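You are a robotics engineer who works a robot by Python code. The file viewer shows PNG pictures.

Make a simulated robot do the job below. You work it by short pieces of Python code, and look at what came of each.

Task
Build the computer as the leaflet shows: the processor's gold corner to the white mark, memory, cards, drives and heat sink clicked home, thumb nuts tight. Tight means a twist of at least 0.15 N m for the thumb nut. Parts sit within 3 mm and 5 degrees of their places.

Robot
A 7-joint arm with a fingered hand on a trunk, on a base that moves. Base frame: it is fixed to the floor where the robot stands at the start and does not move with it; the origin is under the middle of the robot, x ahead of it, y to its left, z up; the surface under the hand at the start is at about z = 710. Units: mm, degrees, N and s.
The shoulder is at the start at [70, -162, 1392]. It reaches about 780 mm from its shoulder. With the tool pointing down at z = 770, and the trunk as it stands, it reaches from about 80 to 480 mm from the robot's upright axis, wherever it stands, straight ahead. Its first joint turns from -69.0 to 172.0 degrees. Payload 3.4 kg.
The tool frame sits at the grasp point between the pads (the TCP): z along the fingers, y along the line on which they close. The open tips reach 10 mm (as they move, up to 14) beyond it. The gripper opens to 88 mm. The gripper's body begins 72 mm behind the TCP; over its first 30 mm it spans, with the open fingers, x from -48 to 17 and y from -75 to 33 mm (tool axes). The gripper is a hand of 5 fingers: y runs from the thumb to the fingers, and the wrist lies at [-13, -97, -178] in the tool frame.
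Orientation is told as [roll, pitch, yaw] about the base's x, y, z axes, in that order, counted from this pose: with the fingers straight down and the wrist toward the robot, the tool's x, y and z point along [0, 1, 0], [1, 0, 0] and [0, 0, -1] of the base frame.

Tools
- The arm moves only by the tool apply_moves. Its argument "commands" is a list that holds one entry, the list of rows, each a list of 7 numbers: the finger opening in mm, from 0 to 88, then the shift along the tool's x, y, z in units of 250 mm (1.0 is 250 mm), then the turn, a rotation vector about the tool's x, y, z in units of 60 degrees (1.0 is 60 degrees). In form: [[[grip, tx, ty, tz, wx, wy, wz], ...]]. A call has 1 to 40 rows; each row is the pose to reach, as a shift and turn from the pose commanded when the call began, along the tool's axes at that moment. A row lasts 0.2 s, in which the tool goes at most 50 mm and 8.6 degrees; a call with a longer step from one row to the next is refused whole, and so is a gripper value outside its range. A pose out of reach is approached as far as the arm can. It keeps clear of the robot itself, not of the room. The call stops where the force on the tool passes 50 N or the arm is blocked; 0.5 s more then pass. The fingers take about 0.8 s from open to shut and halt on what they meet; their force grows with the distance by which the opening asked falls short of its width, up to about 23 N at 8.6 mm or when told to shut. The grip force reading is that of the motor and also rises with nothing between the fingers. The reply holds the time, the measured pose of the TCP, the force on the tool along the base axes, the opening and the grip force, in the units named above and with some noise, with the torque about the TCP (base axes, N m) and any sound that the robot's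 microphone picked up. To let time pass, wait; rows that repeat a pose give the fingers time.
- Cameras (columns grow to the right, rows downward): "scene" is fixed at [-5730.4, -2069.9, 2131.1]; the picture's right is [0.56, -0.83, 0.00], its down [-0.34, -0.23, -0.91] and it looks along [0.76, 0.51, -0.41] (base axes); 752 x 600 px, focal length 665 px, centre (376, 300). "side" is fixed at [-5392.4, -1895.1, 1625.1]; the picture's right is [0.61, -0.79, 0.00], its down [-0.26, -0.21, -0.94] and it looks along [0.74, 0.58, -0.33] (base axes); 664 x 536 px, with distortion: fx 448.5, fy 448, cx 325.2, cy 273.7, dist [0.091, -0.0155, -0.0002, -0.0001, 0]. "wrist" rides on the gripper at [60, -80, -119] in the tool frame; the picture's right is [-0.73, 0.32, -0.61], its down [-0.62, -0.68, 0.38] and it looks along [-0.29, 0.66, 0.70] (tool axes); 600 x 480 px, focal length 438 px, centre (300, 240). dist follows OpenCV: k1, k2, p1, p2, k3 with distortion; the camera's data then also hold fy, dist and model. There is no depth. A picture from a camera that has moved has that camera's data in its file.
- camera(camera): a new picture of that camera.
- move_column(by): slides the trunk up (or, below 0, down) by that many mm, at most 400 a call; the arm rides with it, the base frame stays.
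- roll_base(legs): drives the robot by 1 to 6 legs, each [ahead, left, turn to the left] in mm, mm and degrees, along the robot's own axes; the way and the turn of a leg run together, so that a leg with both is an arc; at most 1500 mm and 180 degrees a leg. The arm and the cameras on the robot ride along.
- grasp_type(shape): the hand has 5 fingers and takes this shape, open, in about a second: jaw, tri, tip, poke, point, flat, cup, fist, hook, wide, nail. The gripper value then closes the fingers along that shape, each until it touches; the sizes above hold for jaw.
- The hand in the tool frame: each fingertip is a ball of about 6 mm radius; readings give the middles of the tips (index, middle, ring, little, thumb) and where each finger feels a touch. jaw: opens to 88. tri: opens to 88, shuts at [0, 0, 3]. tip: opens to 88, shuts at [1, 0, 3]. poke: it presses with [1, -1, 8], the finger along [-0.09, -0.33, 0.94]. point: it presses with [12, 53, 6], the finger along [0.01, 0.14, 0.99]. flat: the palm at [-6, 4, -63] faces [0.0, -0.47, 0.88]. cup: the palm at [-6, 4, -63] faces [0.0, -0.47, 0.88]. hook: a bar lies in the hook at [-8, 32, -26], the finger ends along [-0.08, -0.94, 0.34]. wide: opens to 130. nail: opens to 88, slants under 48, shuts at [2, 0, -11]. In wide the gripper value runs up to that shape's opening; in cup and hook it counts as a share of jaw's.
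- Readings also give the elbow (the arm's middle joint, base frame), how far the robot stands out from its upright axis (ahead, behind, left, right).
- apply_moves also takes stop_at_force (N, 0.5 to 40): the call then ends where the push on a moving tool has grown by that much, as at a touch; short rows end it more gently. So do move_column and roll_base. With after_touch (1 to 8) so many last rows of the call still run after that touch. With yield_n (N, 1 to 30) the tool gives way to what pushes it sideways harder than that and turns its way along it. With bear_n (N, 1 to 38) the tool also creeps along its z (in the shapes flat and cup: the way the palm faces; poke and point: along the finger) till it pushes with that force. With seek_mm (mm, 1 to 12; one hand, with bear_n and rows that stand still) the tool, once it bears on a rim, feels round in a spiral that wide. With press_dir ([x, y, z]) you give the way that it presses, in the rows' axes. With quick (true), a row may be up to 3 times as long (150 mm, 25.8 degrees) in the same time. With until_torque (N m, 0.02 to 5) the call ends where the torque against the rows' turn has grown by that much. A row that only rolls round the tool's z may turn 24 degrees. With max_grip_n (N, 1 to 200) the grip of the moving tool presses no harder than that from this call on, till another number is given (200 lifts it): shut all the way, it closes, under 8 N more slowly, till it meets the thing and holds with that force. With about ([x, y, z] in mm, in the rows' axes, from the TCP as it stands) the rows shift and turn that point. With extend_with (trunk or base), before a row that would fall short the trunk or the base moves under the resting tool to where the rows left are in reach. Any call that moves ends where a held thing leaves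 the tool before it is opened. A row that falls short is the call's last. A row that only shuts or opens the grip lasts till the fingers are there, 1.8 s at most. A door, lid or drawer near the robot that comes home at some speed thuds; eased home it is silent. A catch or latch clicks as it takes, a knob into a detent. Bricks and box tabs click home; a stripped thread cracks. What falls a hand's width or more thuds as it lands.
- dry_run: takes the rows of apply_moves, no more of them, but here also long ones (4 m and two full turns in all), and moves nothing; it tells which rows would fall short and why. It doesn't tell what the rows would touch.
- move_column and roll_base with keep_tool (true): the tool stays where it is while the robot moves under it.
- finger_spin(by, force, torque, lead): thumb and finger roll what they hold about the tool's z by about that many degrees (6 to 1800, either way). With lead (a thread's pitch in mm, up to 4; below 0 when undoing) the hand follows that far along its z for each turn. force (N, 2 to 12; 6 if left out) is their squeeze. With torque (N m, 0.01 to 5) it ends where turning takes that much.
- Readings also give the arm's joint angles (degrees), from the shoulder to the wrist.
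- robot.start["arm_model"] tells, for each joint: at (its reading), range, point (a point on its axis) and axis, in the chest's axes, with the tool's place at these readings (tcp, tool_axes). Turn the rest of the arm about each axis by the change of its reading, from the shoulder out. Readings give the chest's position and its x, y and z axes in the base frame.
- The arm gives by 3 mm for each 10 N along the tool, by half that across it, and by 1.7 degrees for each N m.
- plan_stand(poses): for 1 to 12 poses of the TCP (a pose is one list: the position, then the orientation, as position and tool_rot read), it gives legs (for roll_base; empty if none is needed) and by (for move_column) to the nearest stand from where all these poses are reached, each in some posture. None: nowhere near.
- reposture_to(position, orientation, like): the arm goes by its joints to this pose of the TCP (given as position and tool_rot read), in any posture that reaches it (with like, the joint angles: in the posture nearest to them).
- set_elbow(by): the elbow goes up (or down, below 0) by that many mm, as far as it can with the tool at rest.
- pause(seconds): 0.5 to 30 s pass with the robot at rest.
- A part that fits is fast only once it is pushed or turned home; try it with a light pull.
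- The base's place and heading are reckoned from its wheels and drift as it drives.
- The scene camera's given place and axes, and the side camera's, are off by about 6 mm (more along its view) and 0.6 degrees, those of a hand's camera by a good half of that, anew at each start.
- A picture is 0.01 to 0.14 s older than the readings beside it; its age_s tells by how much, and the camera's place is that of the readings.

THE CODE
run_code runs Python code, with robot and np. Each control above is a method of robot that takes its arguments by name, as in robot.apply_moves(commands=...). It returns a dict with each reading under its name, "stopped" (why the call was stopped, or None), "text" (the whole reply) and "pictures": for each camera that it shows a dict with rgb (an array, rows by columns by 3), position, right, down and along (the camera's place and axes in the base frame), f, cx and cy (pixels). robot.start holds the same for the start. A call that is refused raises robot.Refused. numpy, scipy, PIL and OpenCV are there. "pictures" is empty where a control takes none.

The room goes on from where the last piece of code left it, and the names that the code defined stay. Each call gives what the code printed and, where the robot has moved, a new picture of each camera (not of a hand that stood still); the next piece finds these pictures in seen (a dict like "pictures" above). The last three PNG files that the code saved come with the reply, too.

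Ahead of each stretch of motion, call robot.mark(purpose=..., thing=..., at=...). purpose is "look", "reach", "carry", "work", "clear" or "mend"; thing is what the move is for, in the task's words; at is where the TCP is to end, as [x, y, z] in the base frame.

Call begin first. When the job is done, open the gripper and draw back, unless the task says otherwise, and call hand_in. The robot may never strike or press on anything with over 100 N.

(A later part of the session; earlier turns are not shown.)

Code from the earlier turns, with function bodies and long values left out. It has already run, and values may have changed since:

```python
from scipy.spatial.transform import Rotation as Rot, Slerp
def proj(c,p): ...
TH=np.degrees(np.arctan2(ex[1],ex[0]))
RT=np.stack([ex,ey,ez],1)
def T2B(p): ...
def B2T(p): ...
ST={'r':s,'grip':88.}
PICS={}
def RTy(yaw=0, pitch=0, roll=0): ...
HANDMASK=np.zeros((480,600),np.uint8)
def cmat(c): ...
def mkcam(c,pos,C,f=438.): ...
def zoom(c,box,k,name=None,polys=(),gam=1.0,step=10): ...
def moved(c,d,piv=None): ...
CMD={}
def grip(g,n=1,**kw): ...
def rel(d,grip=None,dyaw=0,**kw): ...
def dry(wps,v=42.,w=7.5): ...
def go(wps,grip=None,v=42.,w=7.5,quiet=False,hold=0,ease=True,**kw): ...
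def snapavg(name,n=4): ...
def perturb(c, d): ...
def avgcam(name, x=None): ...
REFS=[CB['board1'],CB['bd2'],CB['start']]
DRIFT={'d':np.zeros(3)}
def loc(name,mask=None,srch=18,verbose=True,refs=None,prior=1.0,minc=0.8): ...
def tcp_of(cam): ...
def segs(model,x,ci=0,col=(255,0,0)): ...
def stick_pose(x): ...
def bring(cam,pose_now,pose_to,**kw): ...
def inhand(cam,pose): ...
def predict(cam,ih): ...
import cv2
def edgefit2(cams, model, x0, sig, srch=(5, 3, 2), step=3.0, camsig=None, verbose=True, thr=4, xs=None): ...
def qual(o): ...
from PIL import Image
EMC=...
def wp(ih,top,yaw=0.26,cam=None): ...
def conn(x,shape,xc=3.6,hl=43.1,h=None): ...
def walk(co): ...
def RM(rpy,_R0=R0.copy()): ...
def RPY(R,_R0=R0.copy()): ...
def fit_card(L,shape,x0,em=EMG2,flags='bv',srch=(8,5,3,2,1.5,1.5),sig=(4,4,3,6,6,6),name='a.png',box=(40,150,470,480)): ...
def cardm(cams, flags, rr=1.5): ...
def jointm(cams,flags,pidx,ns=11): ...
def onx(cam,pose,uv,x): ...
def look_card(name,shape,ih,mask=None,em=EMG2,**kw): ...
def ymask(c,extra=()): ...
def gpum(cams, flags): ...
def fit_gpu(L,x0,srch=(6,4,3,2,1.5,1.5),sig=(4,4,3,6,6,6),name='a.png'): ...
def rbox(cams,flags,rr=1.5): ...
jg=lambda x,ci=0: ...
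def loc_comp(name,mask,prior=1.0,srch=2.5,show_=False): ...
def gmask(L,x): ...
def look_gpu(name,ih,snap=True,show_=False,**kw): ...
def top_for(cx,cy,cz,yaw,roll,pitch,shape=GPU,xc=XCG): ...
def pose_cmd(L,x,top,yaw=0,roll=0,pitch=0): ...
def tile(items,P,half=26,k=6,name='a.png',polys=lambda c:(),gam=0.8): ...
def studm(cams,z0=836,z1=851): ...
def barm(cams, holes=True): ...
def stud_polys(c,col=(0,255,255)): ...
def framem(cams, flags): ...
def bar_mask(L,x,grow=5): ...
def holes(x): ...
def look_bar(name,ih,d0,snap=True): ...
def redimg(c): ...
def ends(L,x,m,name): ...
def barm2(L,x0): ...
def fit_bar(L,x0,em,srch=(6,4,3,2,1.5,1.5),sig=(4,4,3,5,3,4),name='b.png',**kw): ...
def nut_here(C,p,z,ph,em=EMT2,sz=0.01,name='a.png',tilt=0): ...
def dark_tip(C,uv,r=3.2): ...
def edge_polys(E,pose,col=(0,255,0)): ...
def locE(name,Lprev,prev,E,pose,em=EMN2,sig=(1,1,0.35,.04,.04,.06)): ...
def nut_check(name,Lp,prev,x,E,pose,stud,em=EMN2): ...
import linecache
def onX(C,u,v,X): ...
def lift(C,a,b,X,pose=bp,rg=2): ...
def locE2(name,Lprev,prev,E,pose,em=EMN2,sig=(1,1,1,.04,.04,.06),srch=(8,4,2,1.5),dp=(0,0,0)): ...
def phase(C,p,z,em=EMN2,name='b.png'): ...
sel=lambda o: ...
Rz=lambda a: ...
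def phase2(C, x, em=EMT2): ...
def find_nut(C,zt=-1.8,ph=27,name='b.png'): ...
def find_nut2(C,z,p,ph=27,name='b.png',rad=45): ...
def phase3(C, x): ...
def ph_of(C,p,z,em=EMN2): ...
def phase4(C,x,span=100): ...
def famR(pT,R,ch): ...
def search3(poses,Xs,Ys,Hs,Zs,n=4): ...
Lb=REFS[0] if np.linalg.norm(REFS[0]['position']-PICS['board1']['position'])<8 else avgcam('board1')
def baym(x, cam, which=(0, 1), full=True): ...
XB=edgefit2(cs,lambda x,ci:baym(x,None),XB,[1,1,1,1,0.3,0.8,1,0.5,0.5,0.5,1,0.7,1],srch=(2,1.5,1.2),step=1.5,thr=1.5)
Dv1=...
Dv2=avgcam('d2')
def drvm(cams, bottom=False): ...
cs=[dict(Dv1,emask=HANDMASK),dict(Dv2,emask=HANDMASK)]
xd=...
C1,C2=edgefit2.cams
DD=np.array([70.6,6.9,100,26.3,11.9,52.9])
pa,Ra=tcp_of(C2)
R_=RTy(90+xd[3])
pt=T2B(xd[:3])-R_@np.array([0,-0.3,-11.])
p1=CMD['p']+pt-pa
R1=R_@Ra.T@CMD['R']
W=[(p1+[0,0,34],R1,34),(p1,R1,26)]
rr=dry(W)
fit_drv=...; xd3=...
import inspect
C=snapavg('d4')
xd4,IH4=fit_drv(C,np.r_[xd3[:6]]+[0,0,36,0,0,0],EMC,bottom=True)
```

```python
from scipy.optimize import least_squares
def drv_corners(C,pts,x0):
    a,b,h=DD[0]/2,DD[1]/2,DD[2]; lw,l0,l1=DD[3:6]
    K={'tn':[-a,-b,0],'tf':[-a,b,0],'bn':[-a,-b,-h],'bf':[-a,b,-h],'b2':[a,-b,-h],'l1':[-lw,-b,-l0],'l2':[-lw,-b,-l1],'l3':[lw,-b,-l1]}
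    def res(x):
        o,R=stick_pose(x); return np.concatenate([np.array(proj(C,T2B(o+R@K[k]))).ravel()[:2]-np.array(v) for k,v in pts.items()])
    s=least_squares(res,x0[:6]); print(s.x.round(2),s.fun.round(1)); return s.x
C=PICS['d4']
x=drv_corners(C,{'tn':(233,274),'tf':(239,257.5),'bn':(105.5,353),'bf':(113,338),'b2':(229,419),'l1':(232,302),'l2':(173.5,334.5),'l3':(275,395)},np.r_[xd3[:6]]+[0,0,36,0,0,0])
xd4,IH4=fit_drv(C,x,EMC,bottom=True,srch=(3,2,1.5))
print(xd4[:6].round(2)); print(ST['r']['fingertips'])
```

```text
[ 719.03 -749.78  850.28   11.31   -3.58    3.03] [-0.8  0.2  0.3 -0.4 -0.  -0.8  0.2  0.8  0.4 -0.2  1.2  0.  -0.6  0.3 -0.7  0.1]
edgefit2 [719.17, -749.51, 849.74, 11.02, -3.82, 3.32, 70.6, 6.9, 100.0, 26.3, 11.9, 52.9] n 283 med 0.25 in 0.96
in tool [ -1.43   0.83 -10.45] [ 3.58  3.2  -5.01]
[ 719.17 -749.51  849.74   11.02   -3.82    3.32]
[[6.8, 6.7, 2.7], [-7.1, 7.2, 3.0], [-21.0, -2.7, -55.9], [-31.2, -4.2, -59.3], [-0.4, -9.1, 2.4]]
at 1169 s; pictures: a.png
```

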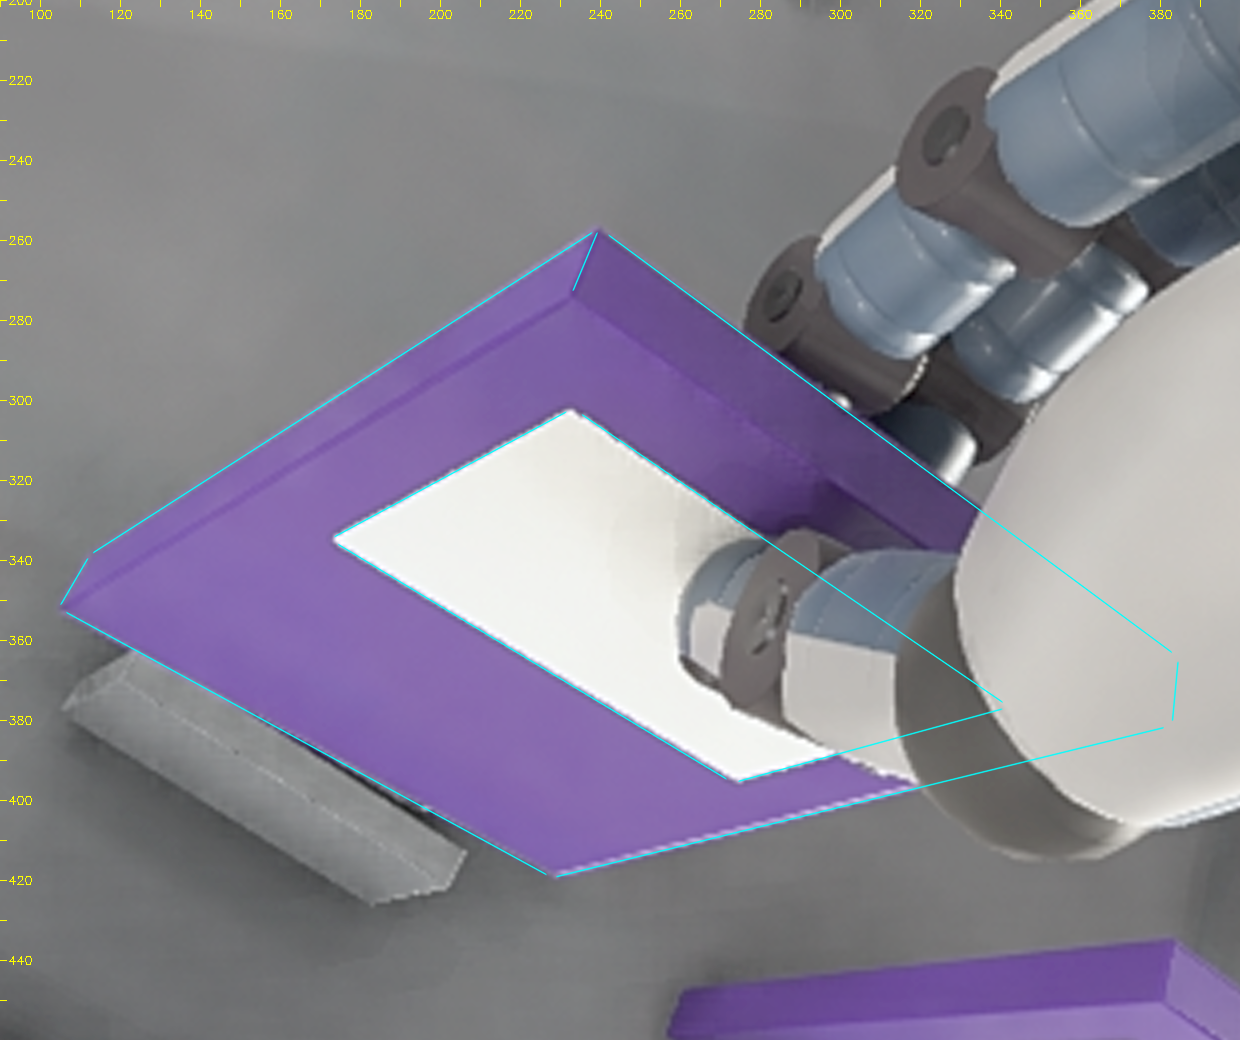

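```python
C=PICS['d4']
ph,Rh=wp(IH4,[479.8,-354.8,852],0.23,C)
print(B2T(ph).round(1),(RPY(Rh)-[0,0,TH]).round(1))
mid=(CMD['p']*0.55+ph*0.45)+[0,0,22]
from scipy.spatial.transform import Slerp
Rmid=Slerp([0,1],Rot.from_matrix([CMD['R'],Rh]))(0.5).as_matrix()
W=[(mid,Rmid),(ph,Rh)]
r=dry(W,v=30)
```

```text
[ 478.9 -354.9  841.5] [-3.  -4.1 85.1]
every row is in reach

at 1169 s; pictures: scene, wrist, side
```

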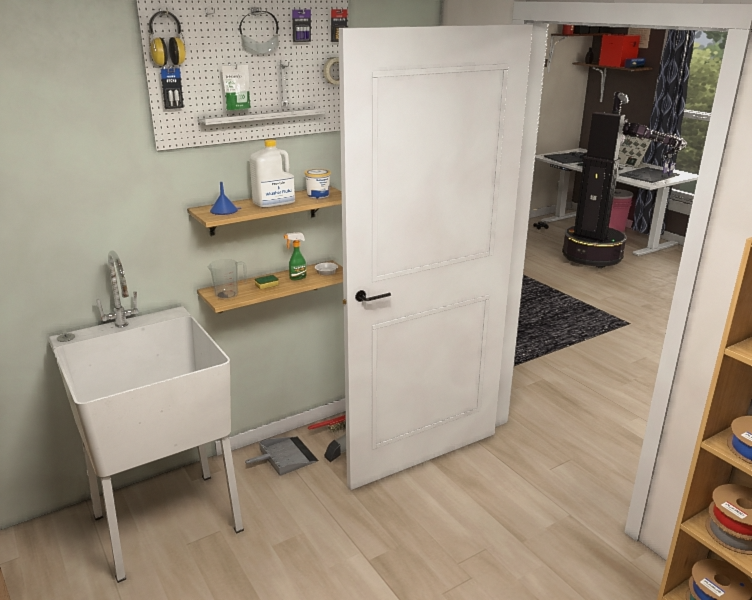

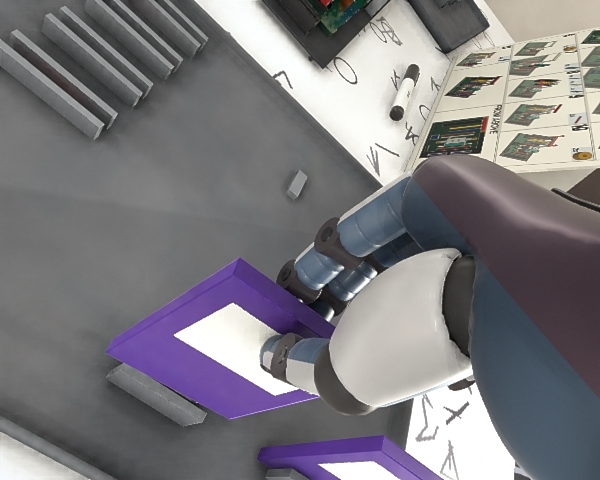

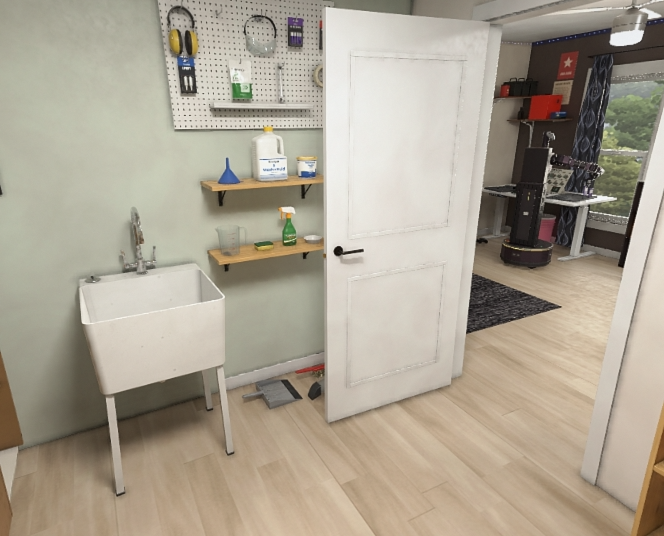

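```python
ph,Rh=wp(IH4,[479.8,-354.8,862],0.23,PICS['d4'])
mid=(CMD['p']*0.55+ph*0.45)+[0,0,18]
robot.mark(purpose='carry',thing='purple drive',at=ph.tolist())
r=go([(mid,Rmid),(ph,Rh)],v=30,max_grip_n=9)
C=snapavg('d5')
x0=predict(C,IH4); print(x0.round(2))
xd5,IH5=fit_drv(C,x0,EMC,bottom=True,srch=(5,3,2,1.5),box=(60,200,360,460))
```

```text
t=1173.0 T=[479.4, -354.4, 850.7] rot=[-3.1, -4.2, 85.0] F=[-0.8, -0.6, -1.3] M=[-0.02, -0.01, 0.01] w=3.8 ff=8.7 q=[54, 23, -79, 121, 39, -67, 26] err=[0.5, 0.5, -0.8]
   | touch: [[5.5, 1.5, 3.0], [-7.0, 1.2, 3.0], -, -, [0.7, -4.7, 2.2]]
[ 484.5  -355.82  858.73    0.2     0.04   -0.04]
edgefit2 [483.51, -356.84, 860.39, -3.31, -0.08, -0.93, 70.6, 6.9, 100.0, 26.3, 11.9, 52.9] n 289 med 0.24 in 0.98
in tool [ -0.63  -0.15 -12.22] [ 3.78  2.2  -1.53]
at 1173 s; pictures: scene, wrist, side, a.png
```

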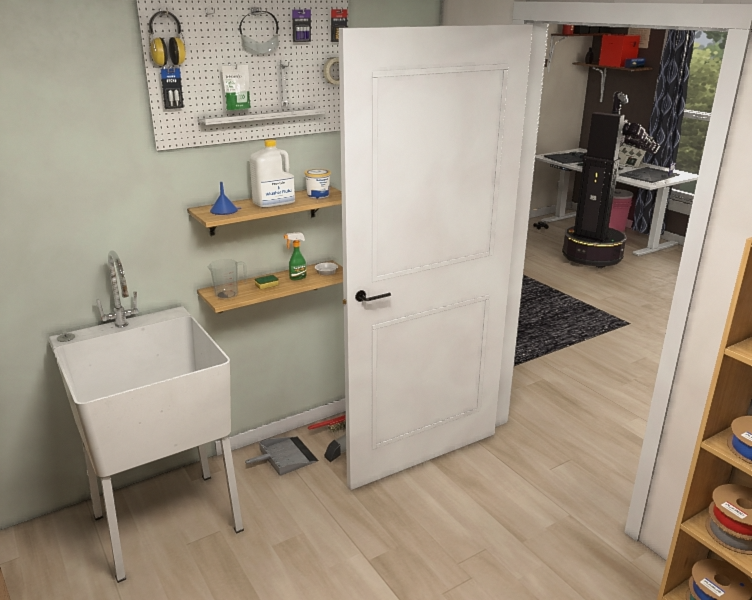

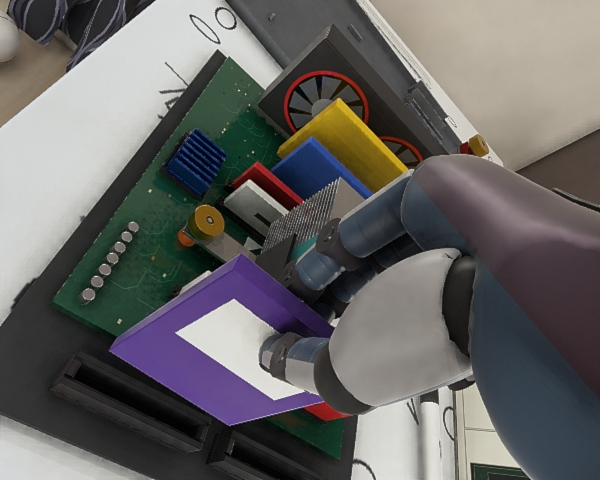

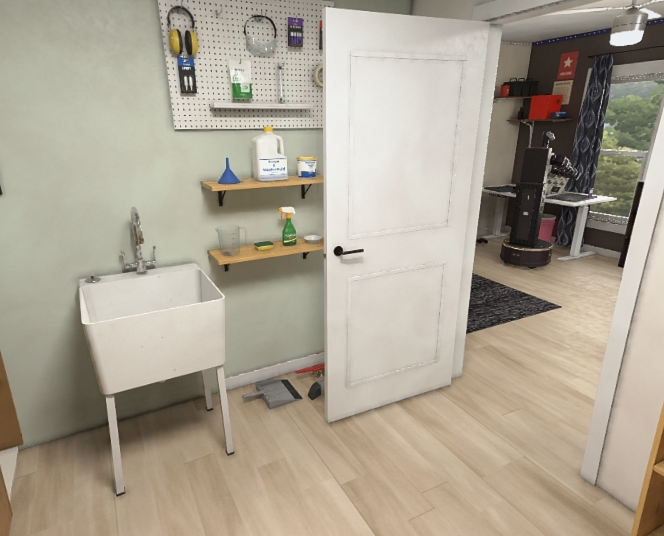

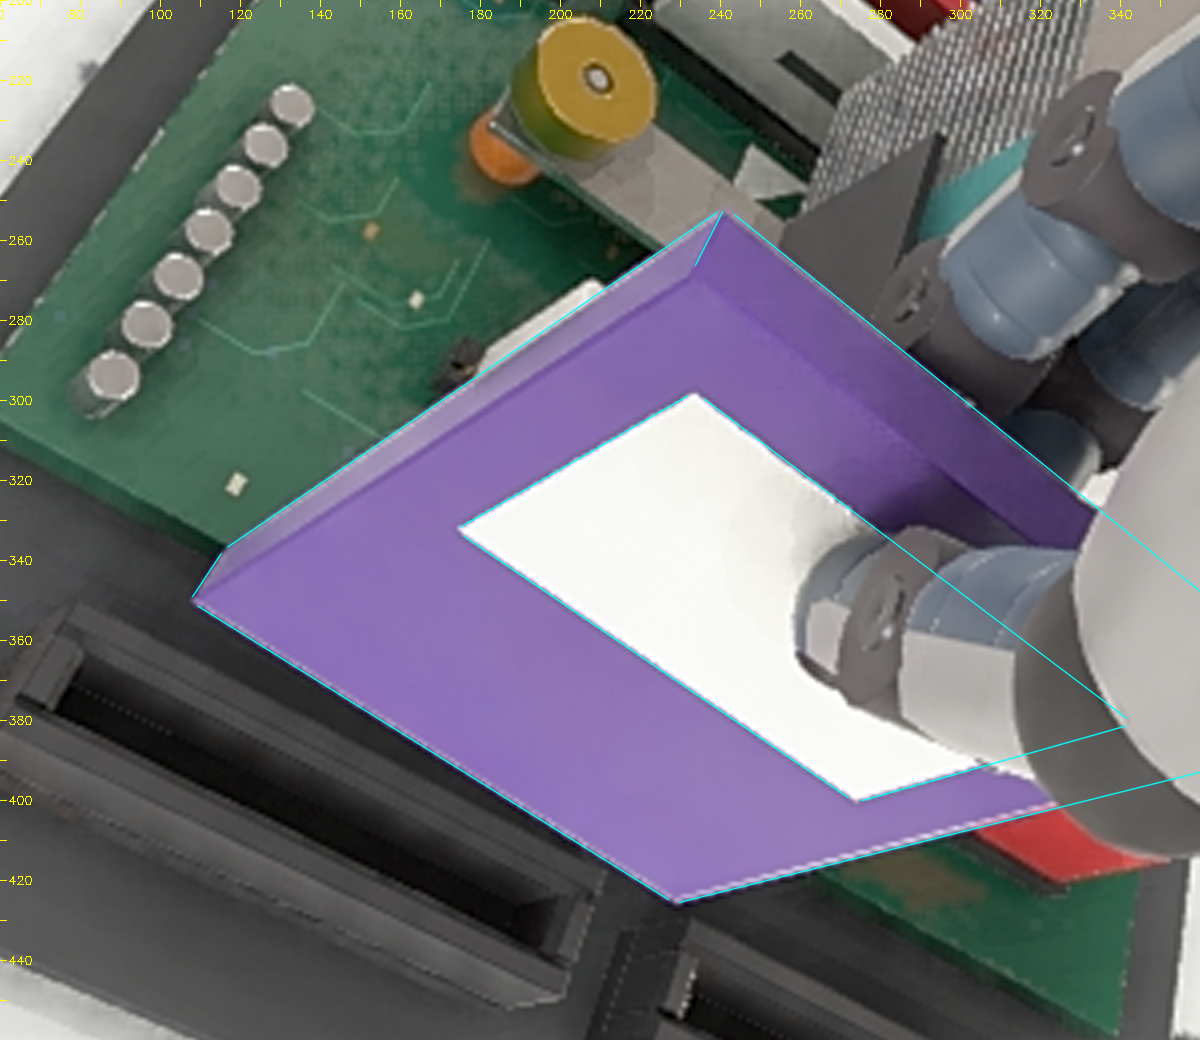

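```python
C=PICS['d5']
mb=lambda x,ci=0: baym(XB,None)
zoom(C,(30,330,330,480),4,'a.png',gam=0.55,polys=segs(mb,XB,0,(0,255,255)))
```

```text
at 1173 s; pictures: a.png
```

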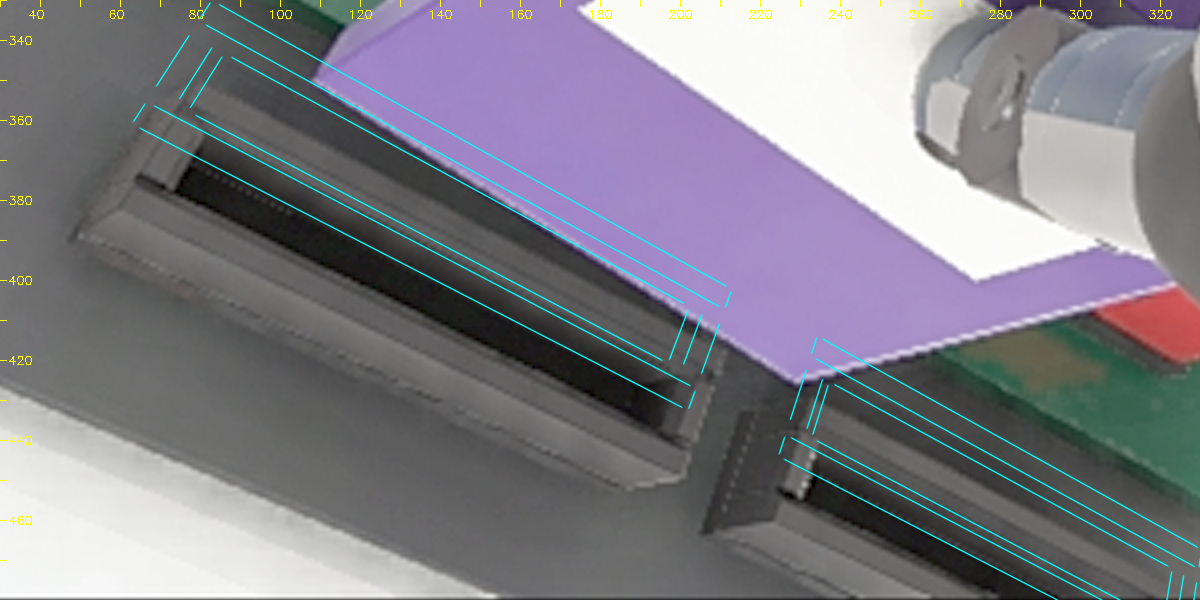

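```python
C=PICS['d5']; c0=avgcam('d5')
Rb_=Rot.from_euler('z',XB[4],degrees=True).as_matrix()
def bayP(k,u,v,z=0): return T2B(np.array([XB[2*k],XB[2*k+1],XB[5]])+Rb_@[u,v,z])
a_,b_=XB[6],XB[7]
Pw=np.array([bayP(0,-a_,-b_),bayP(0,-a_,b_),bayP(0,a_,-b_),bayP(1,-a_,b_),bayP(1,-a_,-b_)])
uv=np.array([(62.5,381),(79,351),(201,443),(233,431),(224,458)])
o=least_squares(lambda d:np.r_[(proj(perturb(c0,d),Pw)-uv).ravel(),d/np.array([20,20,1,.15,.15,3])],np.zeros(6)); print(o.x.round(2),o.fun.round(1))
c1=perturb(c0,o.x); 
DRVP=[(105,352),(112,335),(240,250),(340,330),(400,400),(325,403),(228,429)]
def drv_mask(c,x,base=None,pad=4):
    o_,R_=stick_pose(x[:6]); a,b,h=DD[0]/2,DD[1]/2,DD[2]
    P=np.array([T2B(o_+R_@[sa*a,sb*b,-sz*h]) for sa in(-1,1) for sb in(-1,1) for sz in(0,1)])
    hull=cv2.convexHull(proj(c,P).astype(np.float32)).astype(np.int32); m=np.full((480,600),255,np.uint8); cv2.fillPoly(m,[hull],0)
    m=cv2.erode(m,np.ones((2*pad+1,2*pad+1),np.uint8))
    return m if base is None else np.minimum(m,(np.asarray(base)>0).astype(np.uint8)*255)
em=drv_mask(C,xd5,EMC,2); c1['emask']=em
SB=np.array(baym(XB,None)); mb=lambda x,ci=0:SB
edgefit2([c1],mb,[0.],[0],srch=(3,2,1.5),step=1.5,camsig=(2,2,0.7,.1,.1,.6),thr=2.5); L5=edgefit2.cams[0]
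print(B2T(L5['position']-c0['position']).round(2),Rot.from_matrix(RT.T@cmat(L5)@cmat(c0).T@RT).as_rotvec(degrees=True).round(2))
zoom(L5,(30,330,330,480),4,'a.png',gam=0.55,polys=segs(mb,XB,0,(0,255,255)))
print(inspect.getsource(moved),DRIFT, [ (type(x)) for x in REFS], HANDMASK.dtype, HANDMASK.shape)
```

```text
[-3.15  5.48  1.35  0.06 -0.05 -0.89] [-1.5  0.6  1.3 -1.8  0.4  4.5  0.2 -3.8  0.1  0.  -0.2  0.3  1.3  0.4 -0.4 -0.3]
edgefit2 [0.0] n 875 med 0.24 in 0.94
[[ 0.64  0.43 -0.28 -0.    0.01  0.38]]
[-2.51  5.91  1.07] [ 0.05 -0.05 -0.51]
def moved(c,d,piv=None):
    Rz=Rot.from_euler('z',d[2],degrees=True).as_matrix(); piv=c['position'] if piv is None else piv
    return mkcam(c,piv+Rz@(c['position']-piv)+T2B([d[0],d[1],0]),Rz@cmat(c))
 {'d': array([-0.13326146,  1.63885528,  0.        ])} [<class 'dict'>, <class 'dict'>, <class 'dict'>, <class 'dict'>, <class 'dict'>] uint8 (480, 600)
at 1173 s; pictures: a.png
```

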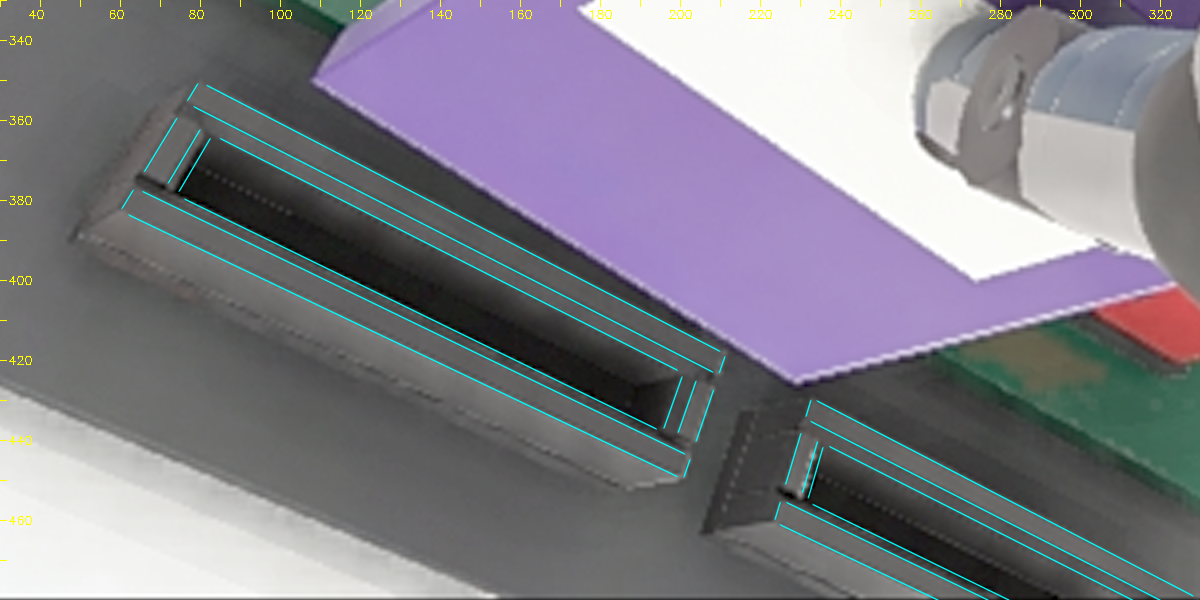

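```python
pv=T2B([540,-200,0]); 
def drift_from(L,c0):
    yw=Rot.from_matrix(cmat(L)@cmat(c0).T).as_rotvec(degrees=True)[2]; m=moved(c0,[0,0,yw],pv); d=B2T(L['position']-m['position']); return np.array([d[0],d[1],yw])
DRIFT['d']=drift_from(L5,avgcam('d5')); print(DRIFT)
Lb=loc('d5',mask=drv_mask(C,xd5,HANDMASK,6),prior=2.0,minc=0.75)
print(B2T(Lb['position']-L5['position']).round(2))
for L in (L5,Lb):
    x=predict(L,IH5); o_,R_=stick_pose(x); print(x.round(2),'bottom',(o_+R_@[0,0,-100]).round(2))
```

```text
{'d': array([-0.42488317,  4.69122136, -0.50696254])}
Traceback (most recent call last):
  File "code439", line 5, in <module>
    Lb=loc('d5',mask=drv_mask(C,xd5,HANDMASK,6),prior=2.0,minc=0.75)
  File "code39", line 16, in loc
    mm=match_plane(rf,cur_,T2B([636,-38,ZB]),-ey,-ex,290,220,sc=3,win=9,srch=srch if it==0 else 5,minc=minc,region=regB(3))
  File "code18", line 11, in match_plane
    ga,ma=pv(ca,o,e1,e2,w,h,sc);gb,mb=pv(cb,o,e1,e2,w,h,sc);ga=cv2.GaussianBlur(gray(ga),(0,0),1.0);gb=cv2.GaussianBlur(gray(gb),(0,0),1.0)
          ~~^^^^^^^^^^^^^^^^^^^
TypeError: 'numpy.ndarray' object is not callable
at 1173 s; pictures: none, as the robot has not moved
```

```python
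import linecache,ast
def restore(name):
    src=None
    for k in sorted([k for k in linecache.cache if k.startswith('code') and k[4:].isdigit()],key=lambda s:int(s[4:])):
        txt=''.join(linecache.getlines(k))
        try: t=ast.parse(txt)
        except: continue
        for n in t.body:
            if isinstance(n,ast.FunctionDef) and n.name==name: src=ast.get_source_segment(txt,n); kk=k
    print(kk,src); exec(src,globals())
PIV=T2B([540,-200,0])
restore('pv')
def drift_from(L,c0):
    yw=Rot.from_matrix(cmat(L)@cmat(c0).T).as_rotvec(degrees=True)[2]; m=moved(c0,[0,0,yw],PIV); d=B2T(L['position']-m['position']); return np.array([d[0],d[1],yw])
Lb=loc('d5',mask=drv_mask(C,xd5,HANDMASK,6),prior=2.0,minc=0.75)
print(B2T(Lb['position']-L5['position']).round(2))
for L in (L5,Lb):
    x=predict(L,IH5); o_,R_=stick_pose(x); print(x.round(2),'bottom',(o_+R_@[0,0,-100]).round(2))
```

```text
code18 def pv(c,o,e1,e2,w,h,sc,mask=None):
    g=plane_view(c,o,e1,e2,w,h,sc); cm=dict(c); cm['rgb']=c.get('mask',HANDMASK) if mask is None else mask
    m=plane_view(cm,o,e1,e2,w,h,sc)>250
    return g,m
loc d5 n 218 / 218 d [ 1.11  0.79  0.95 -0.11  0.08  0.06] res 0.09
[ 1.11  0.79 -0.11]
[ 478.7  -350.59  864.04   -4.06    0.4    -1.02] bottom [ 480.52 -350.02  764.06]
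[ 479.51 -349.99  863.53   -4.      0.23   -0.91] bottom [ 481.12 -349.7   763.54]
at 1173 s; pictures: none, as the robot has not moved
```

```python
now=stick_pose(predict(L5,IH5)); to=stick_pose([479.76,-354.77,842.5,0.23,0,0])
r=bring(L5,now,to,v=8,max_grip_n=9)
def look_bay(name,Lprev,prev,ih,which=(0,1),srch=(6,3,2,1.5),box=(50,240,350,480),bottom=True):
    C=snapavg(name); c0=avgcam(name); a=avgcam(prev)
    x,ih2=fit_drv(C,predict(C,ih),EMC,bottom=bottom,srch=(6,3,2,1.5),name='b.png')
    c1=mkcam(c0,c0['position']+Lprev['position']-a['position'],cmat(Lprev)@cmat(a).T@cmat(c0))
    DRIFT['d']=drift_from(c1,c0)
    Lb=loc(name,mask=drv_mask(C,x,HANDMASK,6),prior=2.0,minc=0.75); Lb=dict(Lb,emask=drv_mask(C,x,EMC,2))
    SB=np.array(baym(XB,None,which)); mb=lambda x,ci=0:SB
    edgefit2([Lb],mb,[0.],[0],srch=(3,2,1.5),step=1.5,camsig=(1,1,0.4,.06,.06,.3),thr=2.5); L=edgefit2.cams[0]
    for LL in (Lb,L):
        xx=predict(LL,ih2); o_,R_=stick_pose(xx); print(xx.round(2),'bottom',(o_+R_@[0,0,-100]).round(2))
    m=drvm([L],bottom)
    zoom(L,box,4,'a.png',gam=0.55,polys=segs(mb,XB,0,(0,255,255))+segs(m,np.r_[xx,DD],0,(255,255,0)))
    return L,ih2,xx
L6,IH6,xd6=look_bay('d6',L5,'d5',IH5)
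```

```text
t=1174.2 T=[478.8, -359.0, 830.0] rot=[-2.0, -3.5, 89.3] F=[-0.4, -0.2, -0.7] M=[-0.05, 0.01, -0.01] w=3.5 ff=8.7 q=[53, 24, -81, 118, 43, -61, 20] err=[-0.9, 0.1, 0.1]
   | touch: [[6.1, 2.5, 2.6], [-7.8, 3.6, 2.0], -, -, [-0.3, -5.3, 2.5]]
edgefit2 [482.7, -358.69, 841.21, 2.54, -1.07, 1.26, 70.6, 6.9, 100.0, 26.3, 11.9, 52.9] n 289 med 0.22 in 0.99
in tool [ -0.96  -0.08 -12.22] [ 4.12  3.32 -3.13]
loc d6 n 204 / 205 d [ 1.16 -0.3   0.24 -0.06 -0.01  0.03] res 0.08
edgefit2 [0.0] n 515 med 0.25 in 0.92
[[-0.02  0.04 -0.32 -0.01  0.02 -0.02]]
[ 479.41 -354.19  843.08    1.89   -0.72    1.2 ] bottom [ 477.36 -355.51  743.11]
[ 479.38 -354.18  842.72    1.87   -0.73    1.22] bottom [ 477.3  -355.52  742.75]
at 1174 s; pictures: scene, wrist, side, b.png, a.png
```

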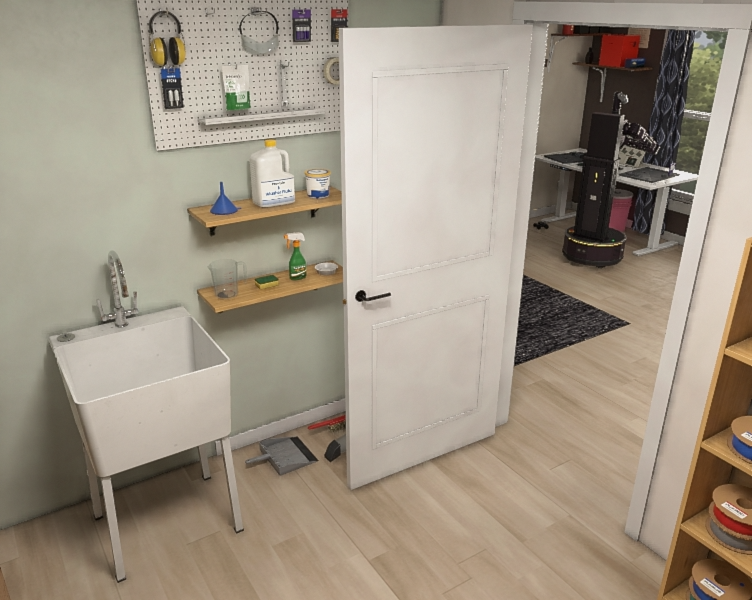

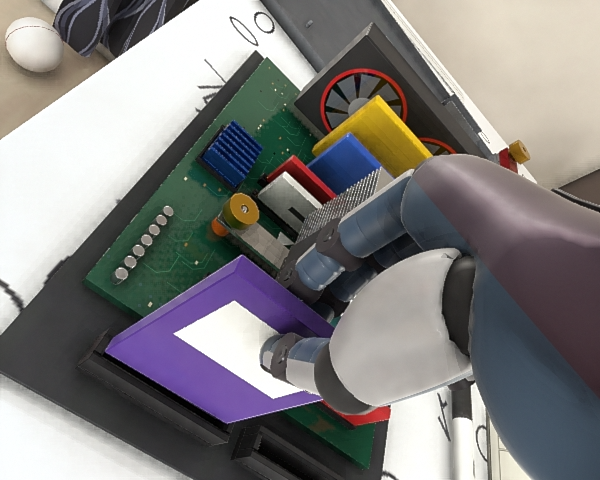

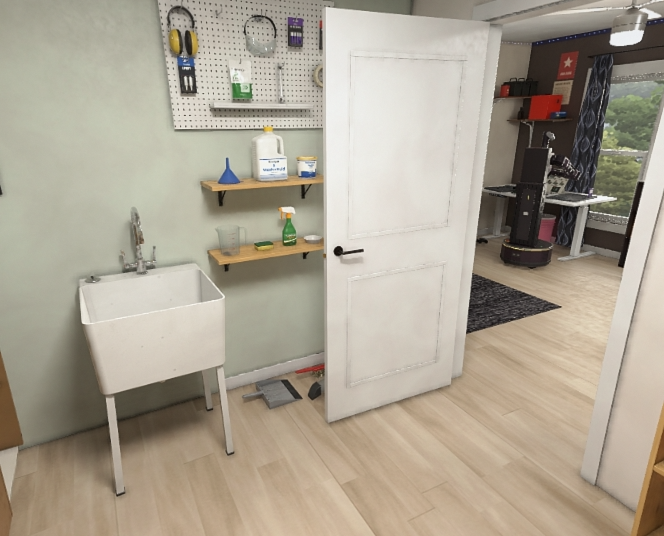

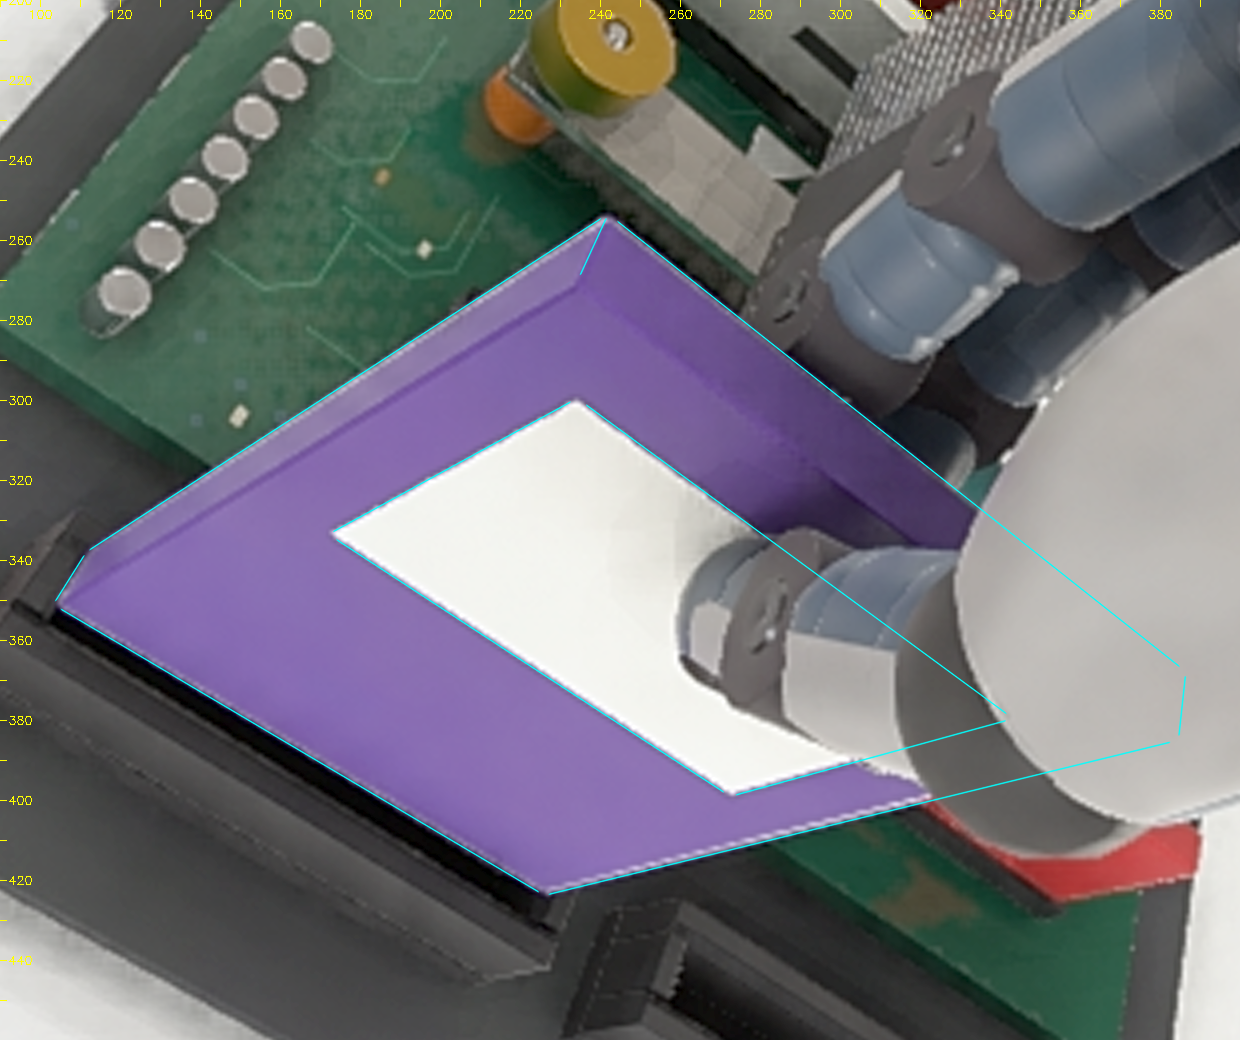

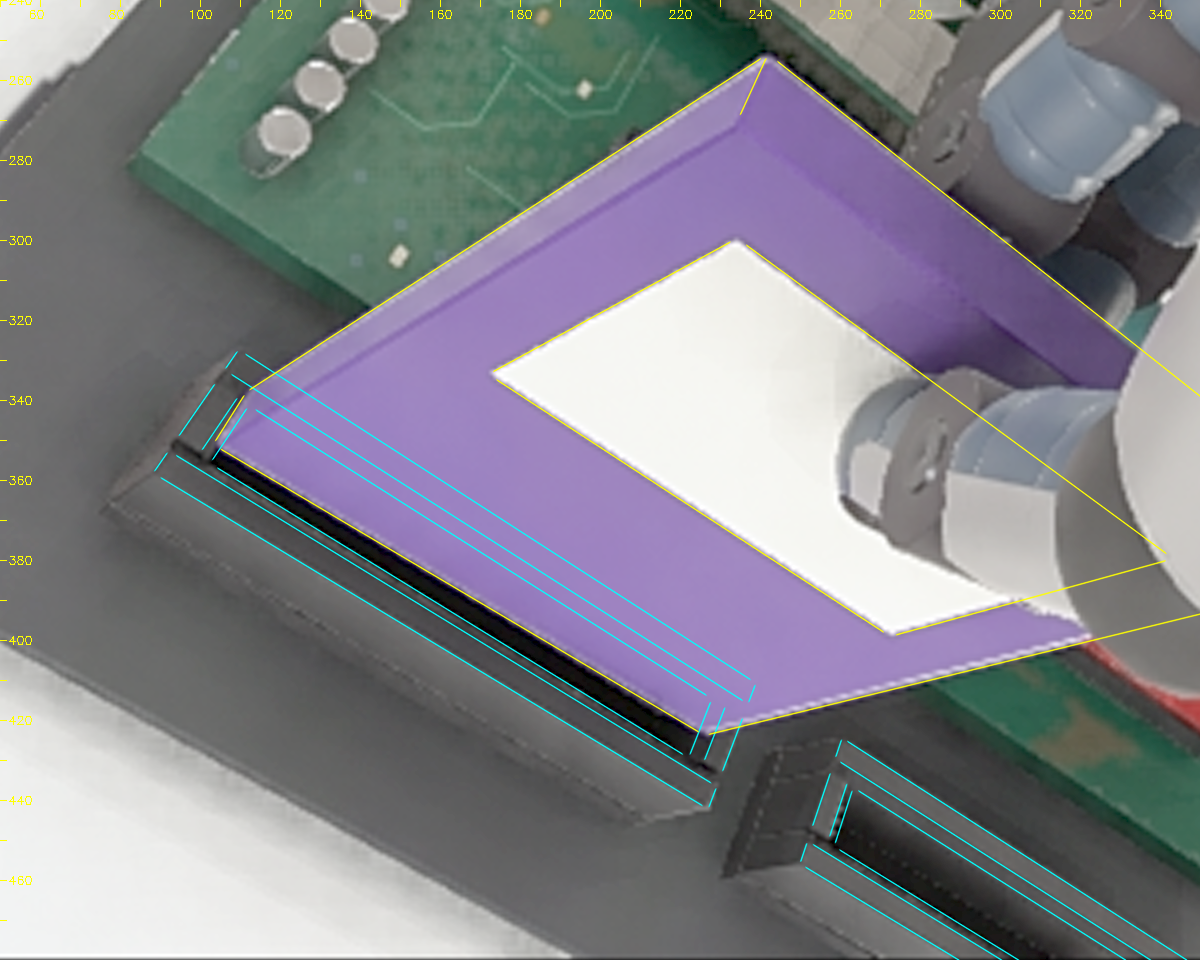

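```python
def pose_to(cam,pose_now,pose_to_):
    (o,R),(o2,R2)=pose_now,pose_to_; pa,Ra=tcp_of(cam); D=R2@R.T
    pn=T2B(o2+D@(B2T(pa)-o)); Db=RT@D@RT.T
    return CMD['p']+pn-pa,Db@CMD['R']
p1,R1=pose_to(L6,stick_pose(xd6),stick_pose([479.76,-354.77,839,0.23,0,0]))
r=go([(p1,R1),(p1+[0,0,-10],R1)],v=2.5,w=1.5,stop_at_force=4,max_grip_n=9)
L7,IH7,xd7=look_bay('d7',L6,'d6',IH6,bottom=False)
```

```text
t=1175.9 T=[480.8, -360.6, 817.2] rot=[-3.0, -4.4, 88.0] F=[0.2, 0.4, -1.0] M=[0.02, 0.01, -0.01] w=3.5 ff=9.2 q=[51, 24, -81, 118, 38, -60, 20] err=[0.4, -1.0, 1.0]
   | touch: [[5.8, 2.5, 3.6], [-7.7, 3.5, 3.1], -, -, [-0.4, -4.6, 2.0]]
edgefit2 [483.65, -361.9, 829.19, 1.17, 0.69, 0.02, 70.6, 6.9, 100.0, 26.3, 11.9, 52.9] n 220 med 0.16 in 0.99
in tool [ -0.77  -0.93 -12.98] [ 3.32  3.13 -3.01]
loc d7 n 202 / 203 d [-0.09  1.18  0.03 -0.07  0.11  0.  ] res 0.08
edgefit2 [0.0] n 458 med 0.25 in 0.87
[[ 0.02 -0.43 -0.08 -0.01  0.    0.04]]
[ 480.32 -355.94  830.63    0.45    0.98    0.08] bottom [ 480.17 -354.23  730.64]
[ 480.28 -356.34  830.54    0.49    0.98    0.08] bottom [ 480.12 -354.64  730.55]
at 1176 s; pictures: scene, wrist, side, b.png, a.png
```

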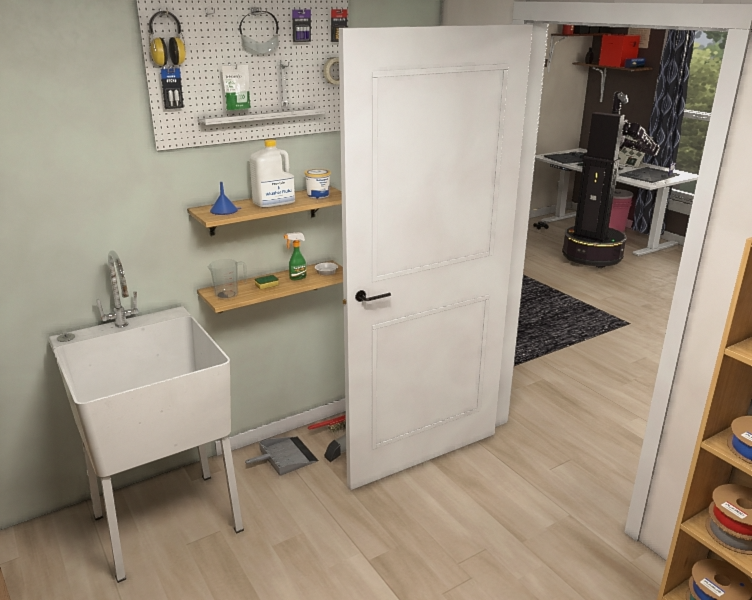

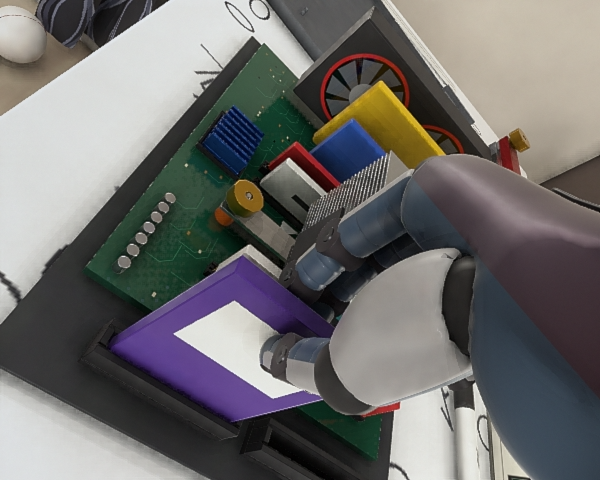

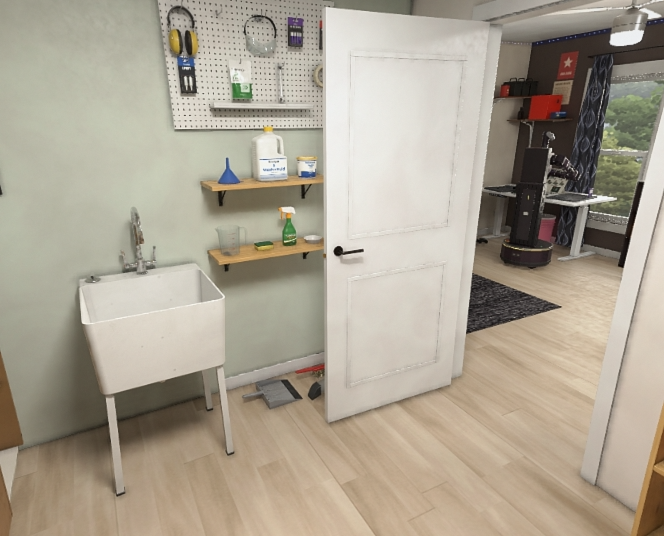

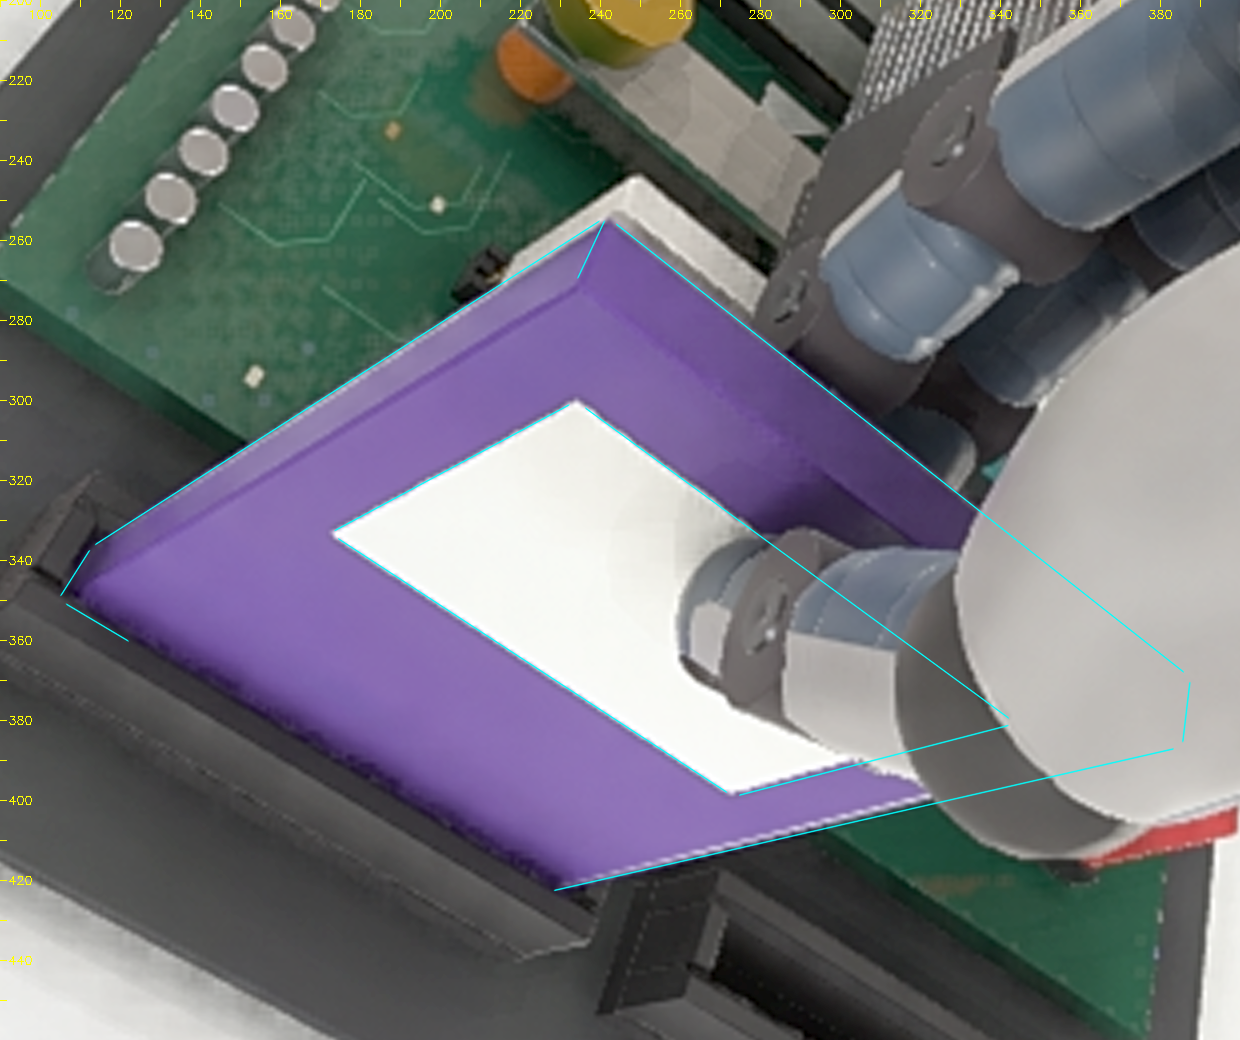

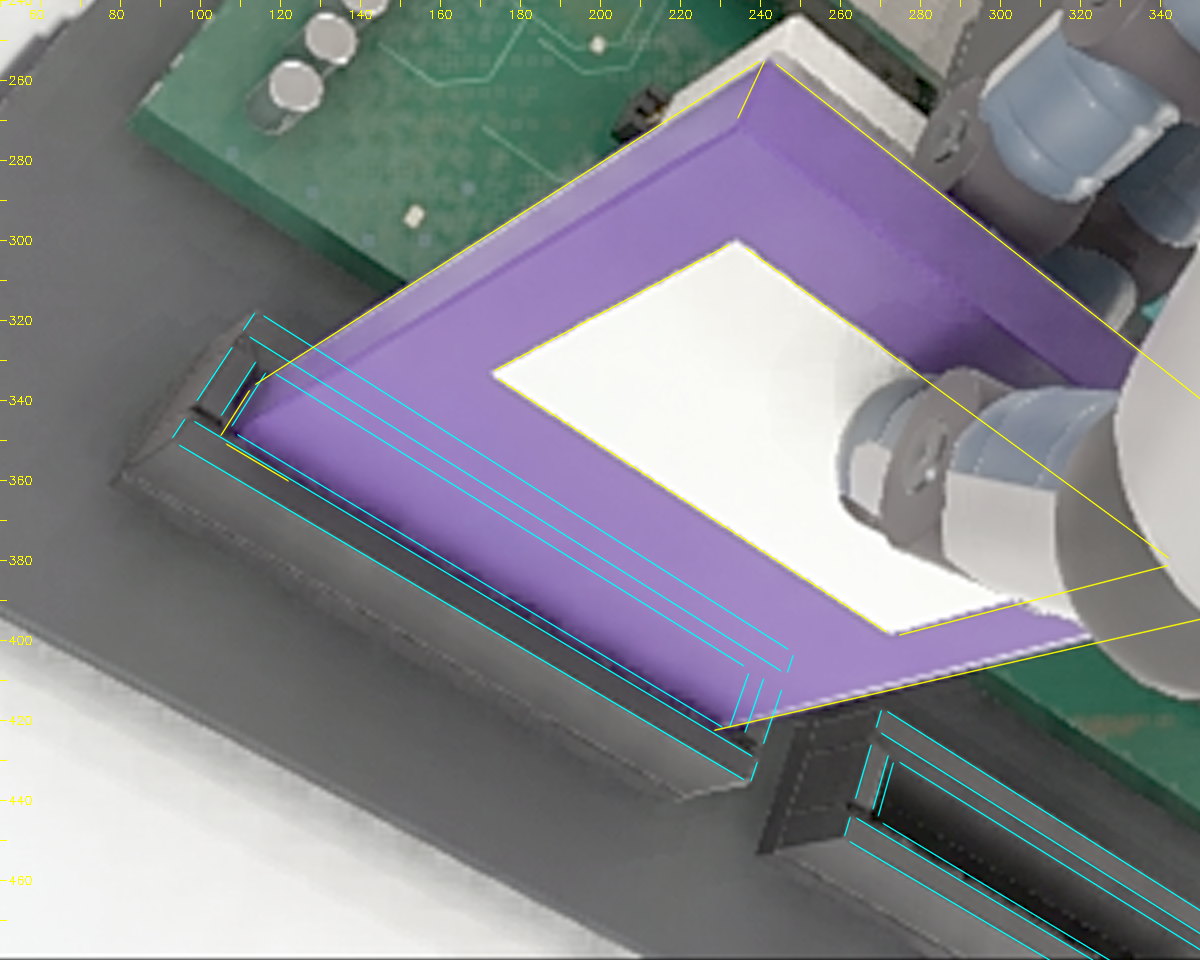

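```python
robot.mark(purpose='work',thing='purple drive',at=(CMD['p']+[0,0,-14]).tolist())
r=rel([-0.3,1.0,-22],v=2.5,stop_at_force=22,max_grip_n=15)
L8,IH8,xd8=look_bay('d8',L7,'d7',IH7,bottom=False)
```

```text
t=1178.2 T=[480.6, -358.2, 810.1] rot=[-3.1, -4.8, 87.7] F=[-0.9, -3.1, 4.3] M=[-0.07, 0.01, -0.04] w=2.4 ff=14.9 q=[50, 24, -81, 117, 37, -59, 20] err=[0.4, 1.0, 0.0]
   | touch: [[8.5, 0.0, 2.8], [-9.2, 0.2, 1.4], -, -, [-1.1, -7.1, 3.0]]
   | heard: snap
   | stopped in row 9: the force on the tool changed by as much as was asked; the commanded pose now lies on the row's line, as far along as the tool got
edgefit2 [482.64, -361.63, 823.24, 1.01, 0.33, -0.32, 70.6, 6.9, 100.0, 26.3, 11.9, 52.9] n 225 med 0.02 in 0.98
in tool [ -0.54  -1.94 -14.72] [ 3.91  2.83 -3.42]
loc d8 n 200 / 200 d [-0.83 -0.37  0.25 -0.05 -0.   -0.02] res 0.07
edgefit2 [0.0] n 342 med 0.47 in 0.86
[[ 0.05  0.04 -0.42 -0.01  0.03 -0.04]]
[ 478.88 -356.    825.3     0.43    0.71   -0.42] bottom [ 479.6  -354.76  725.31]
[ 478.94 -356.04  824.82    0.39    0.69   -0.39] bottom [ 479.62 -354.82  724.83]
at 1178 s; pictures: scene, wrist, side, b.png, a.png
```

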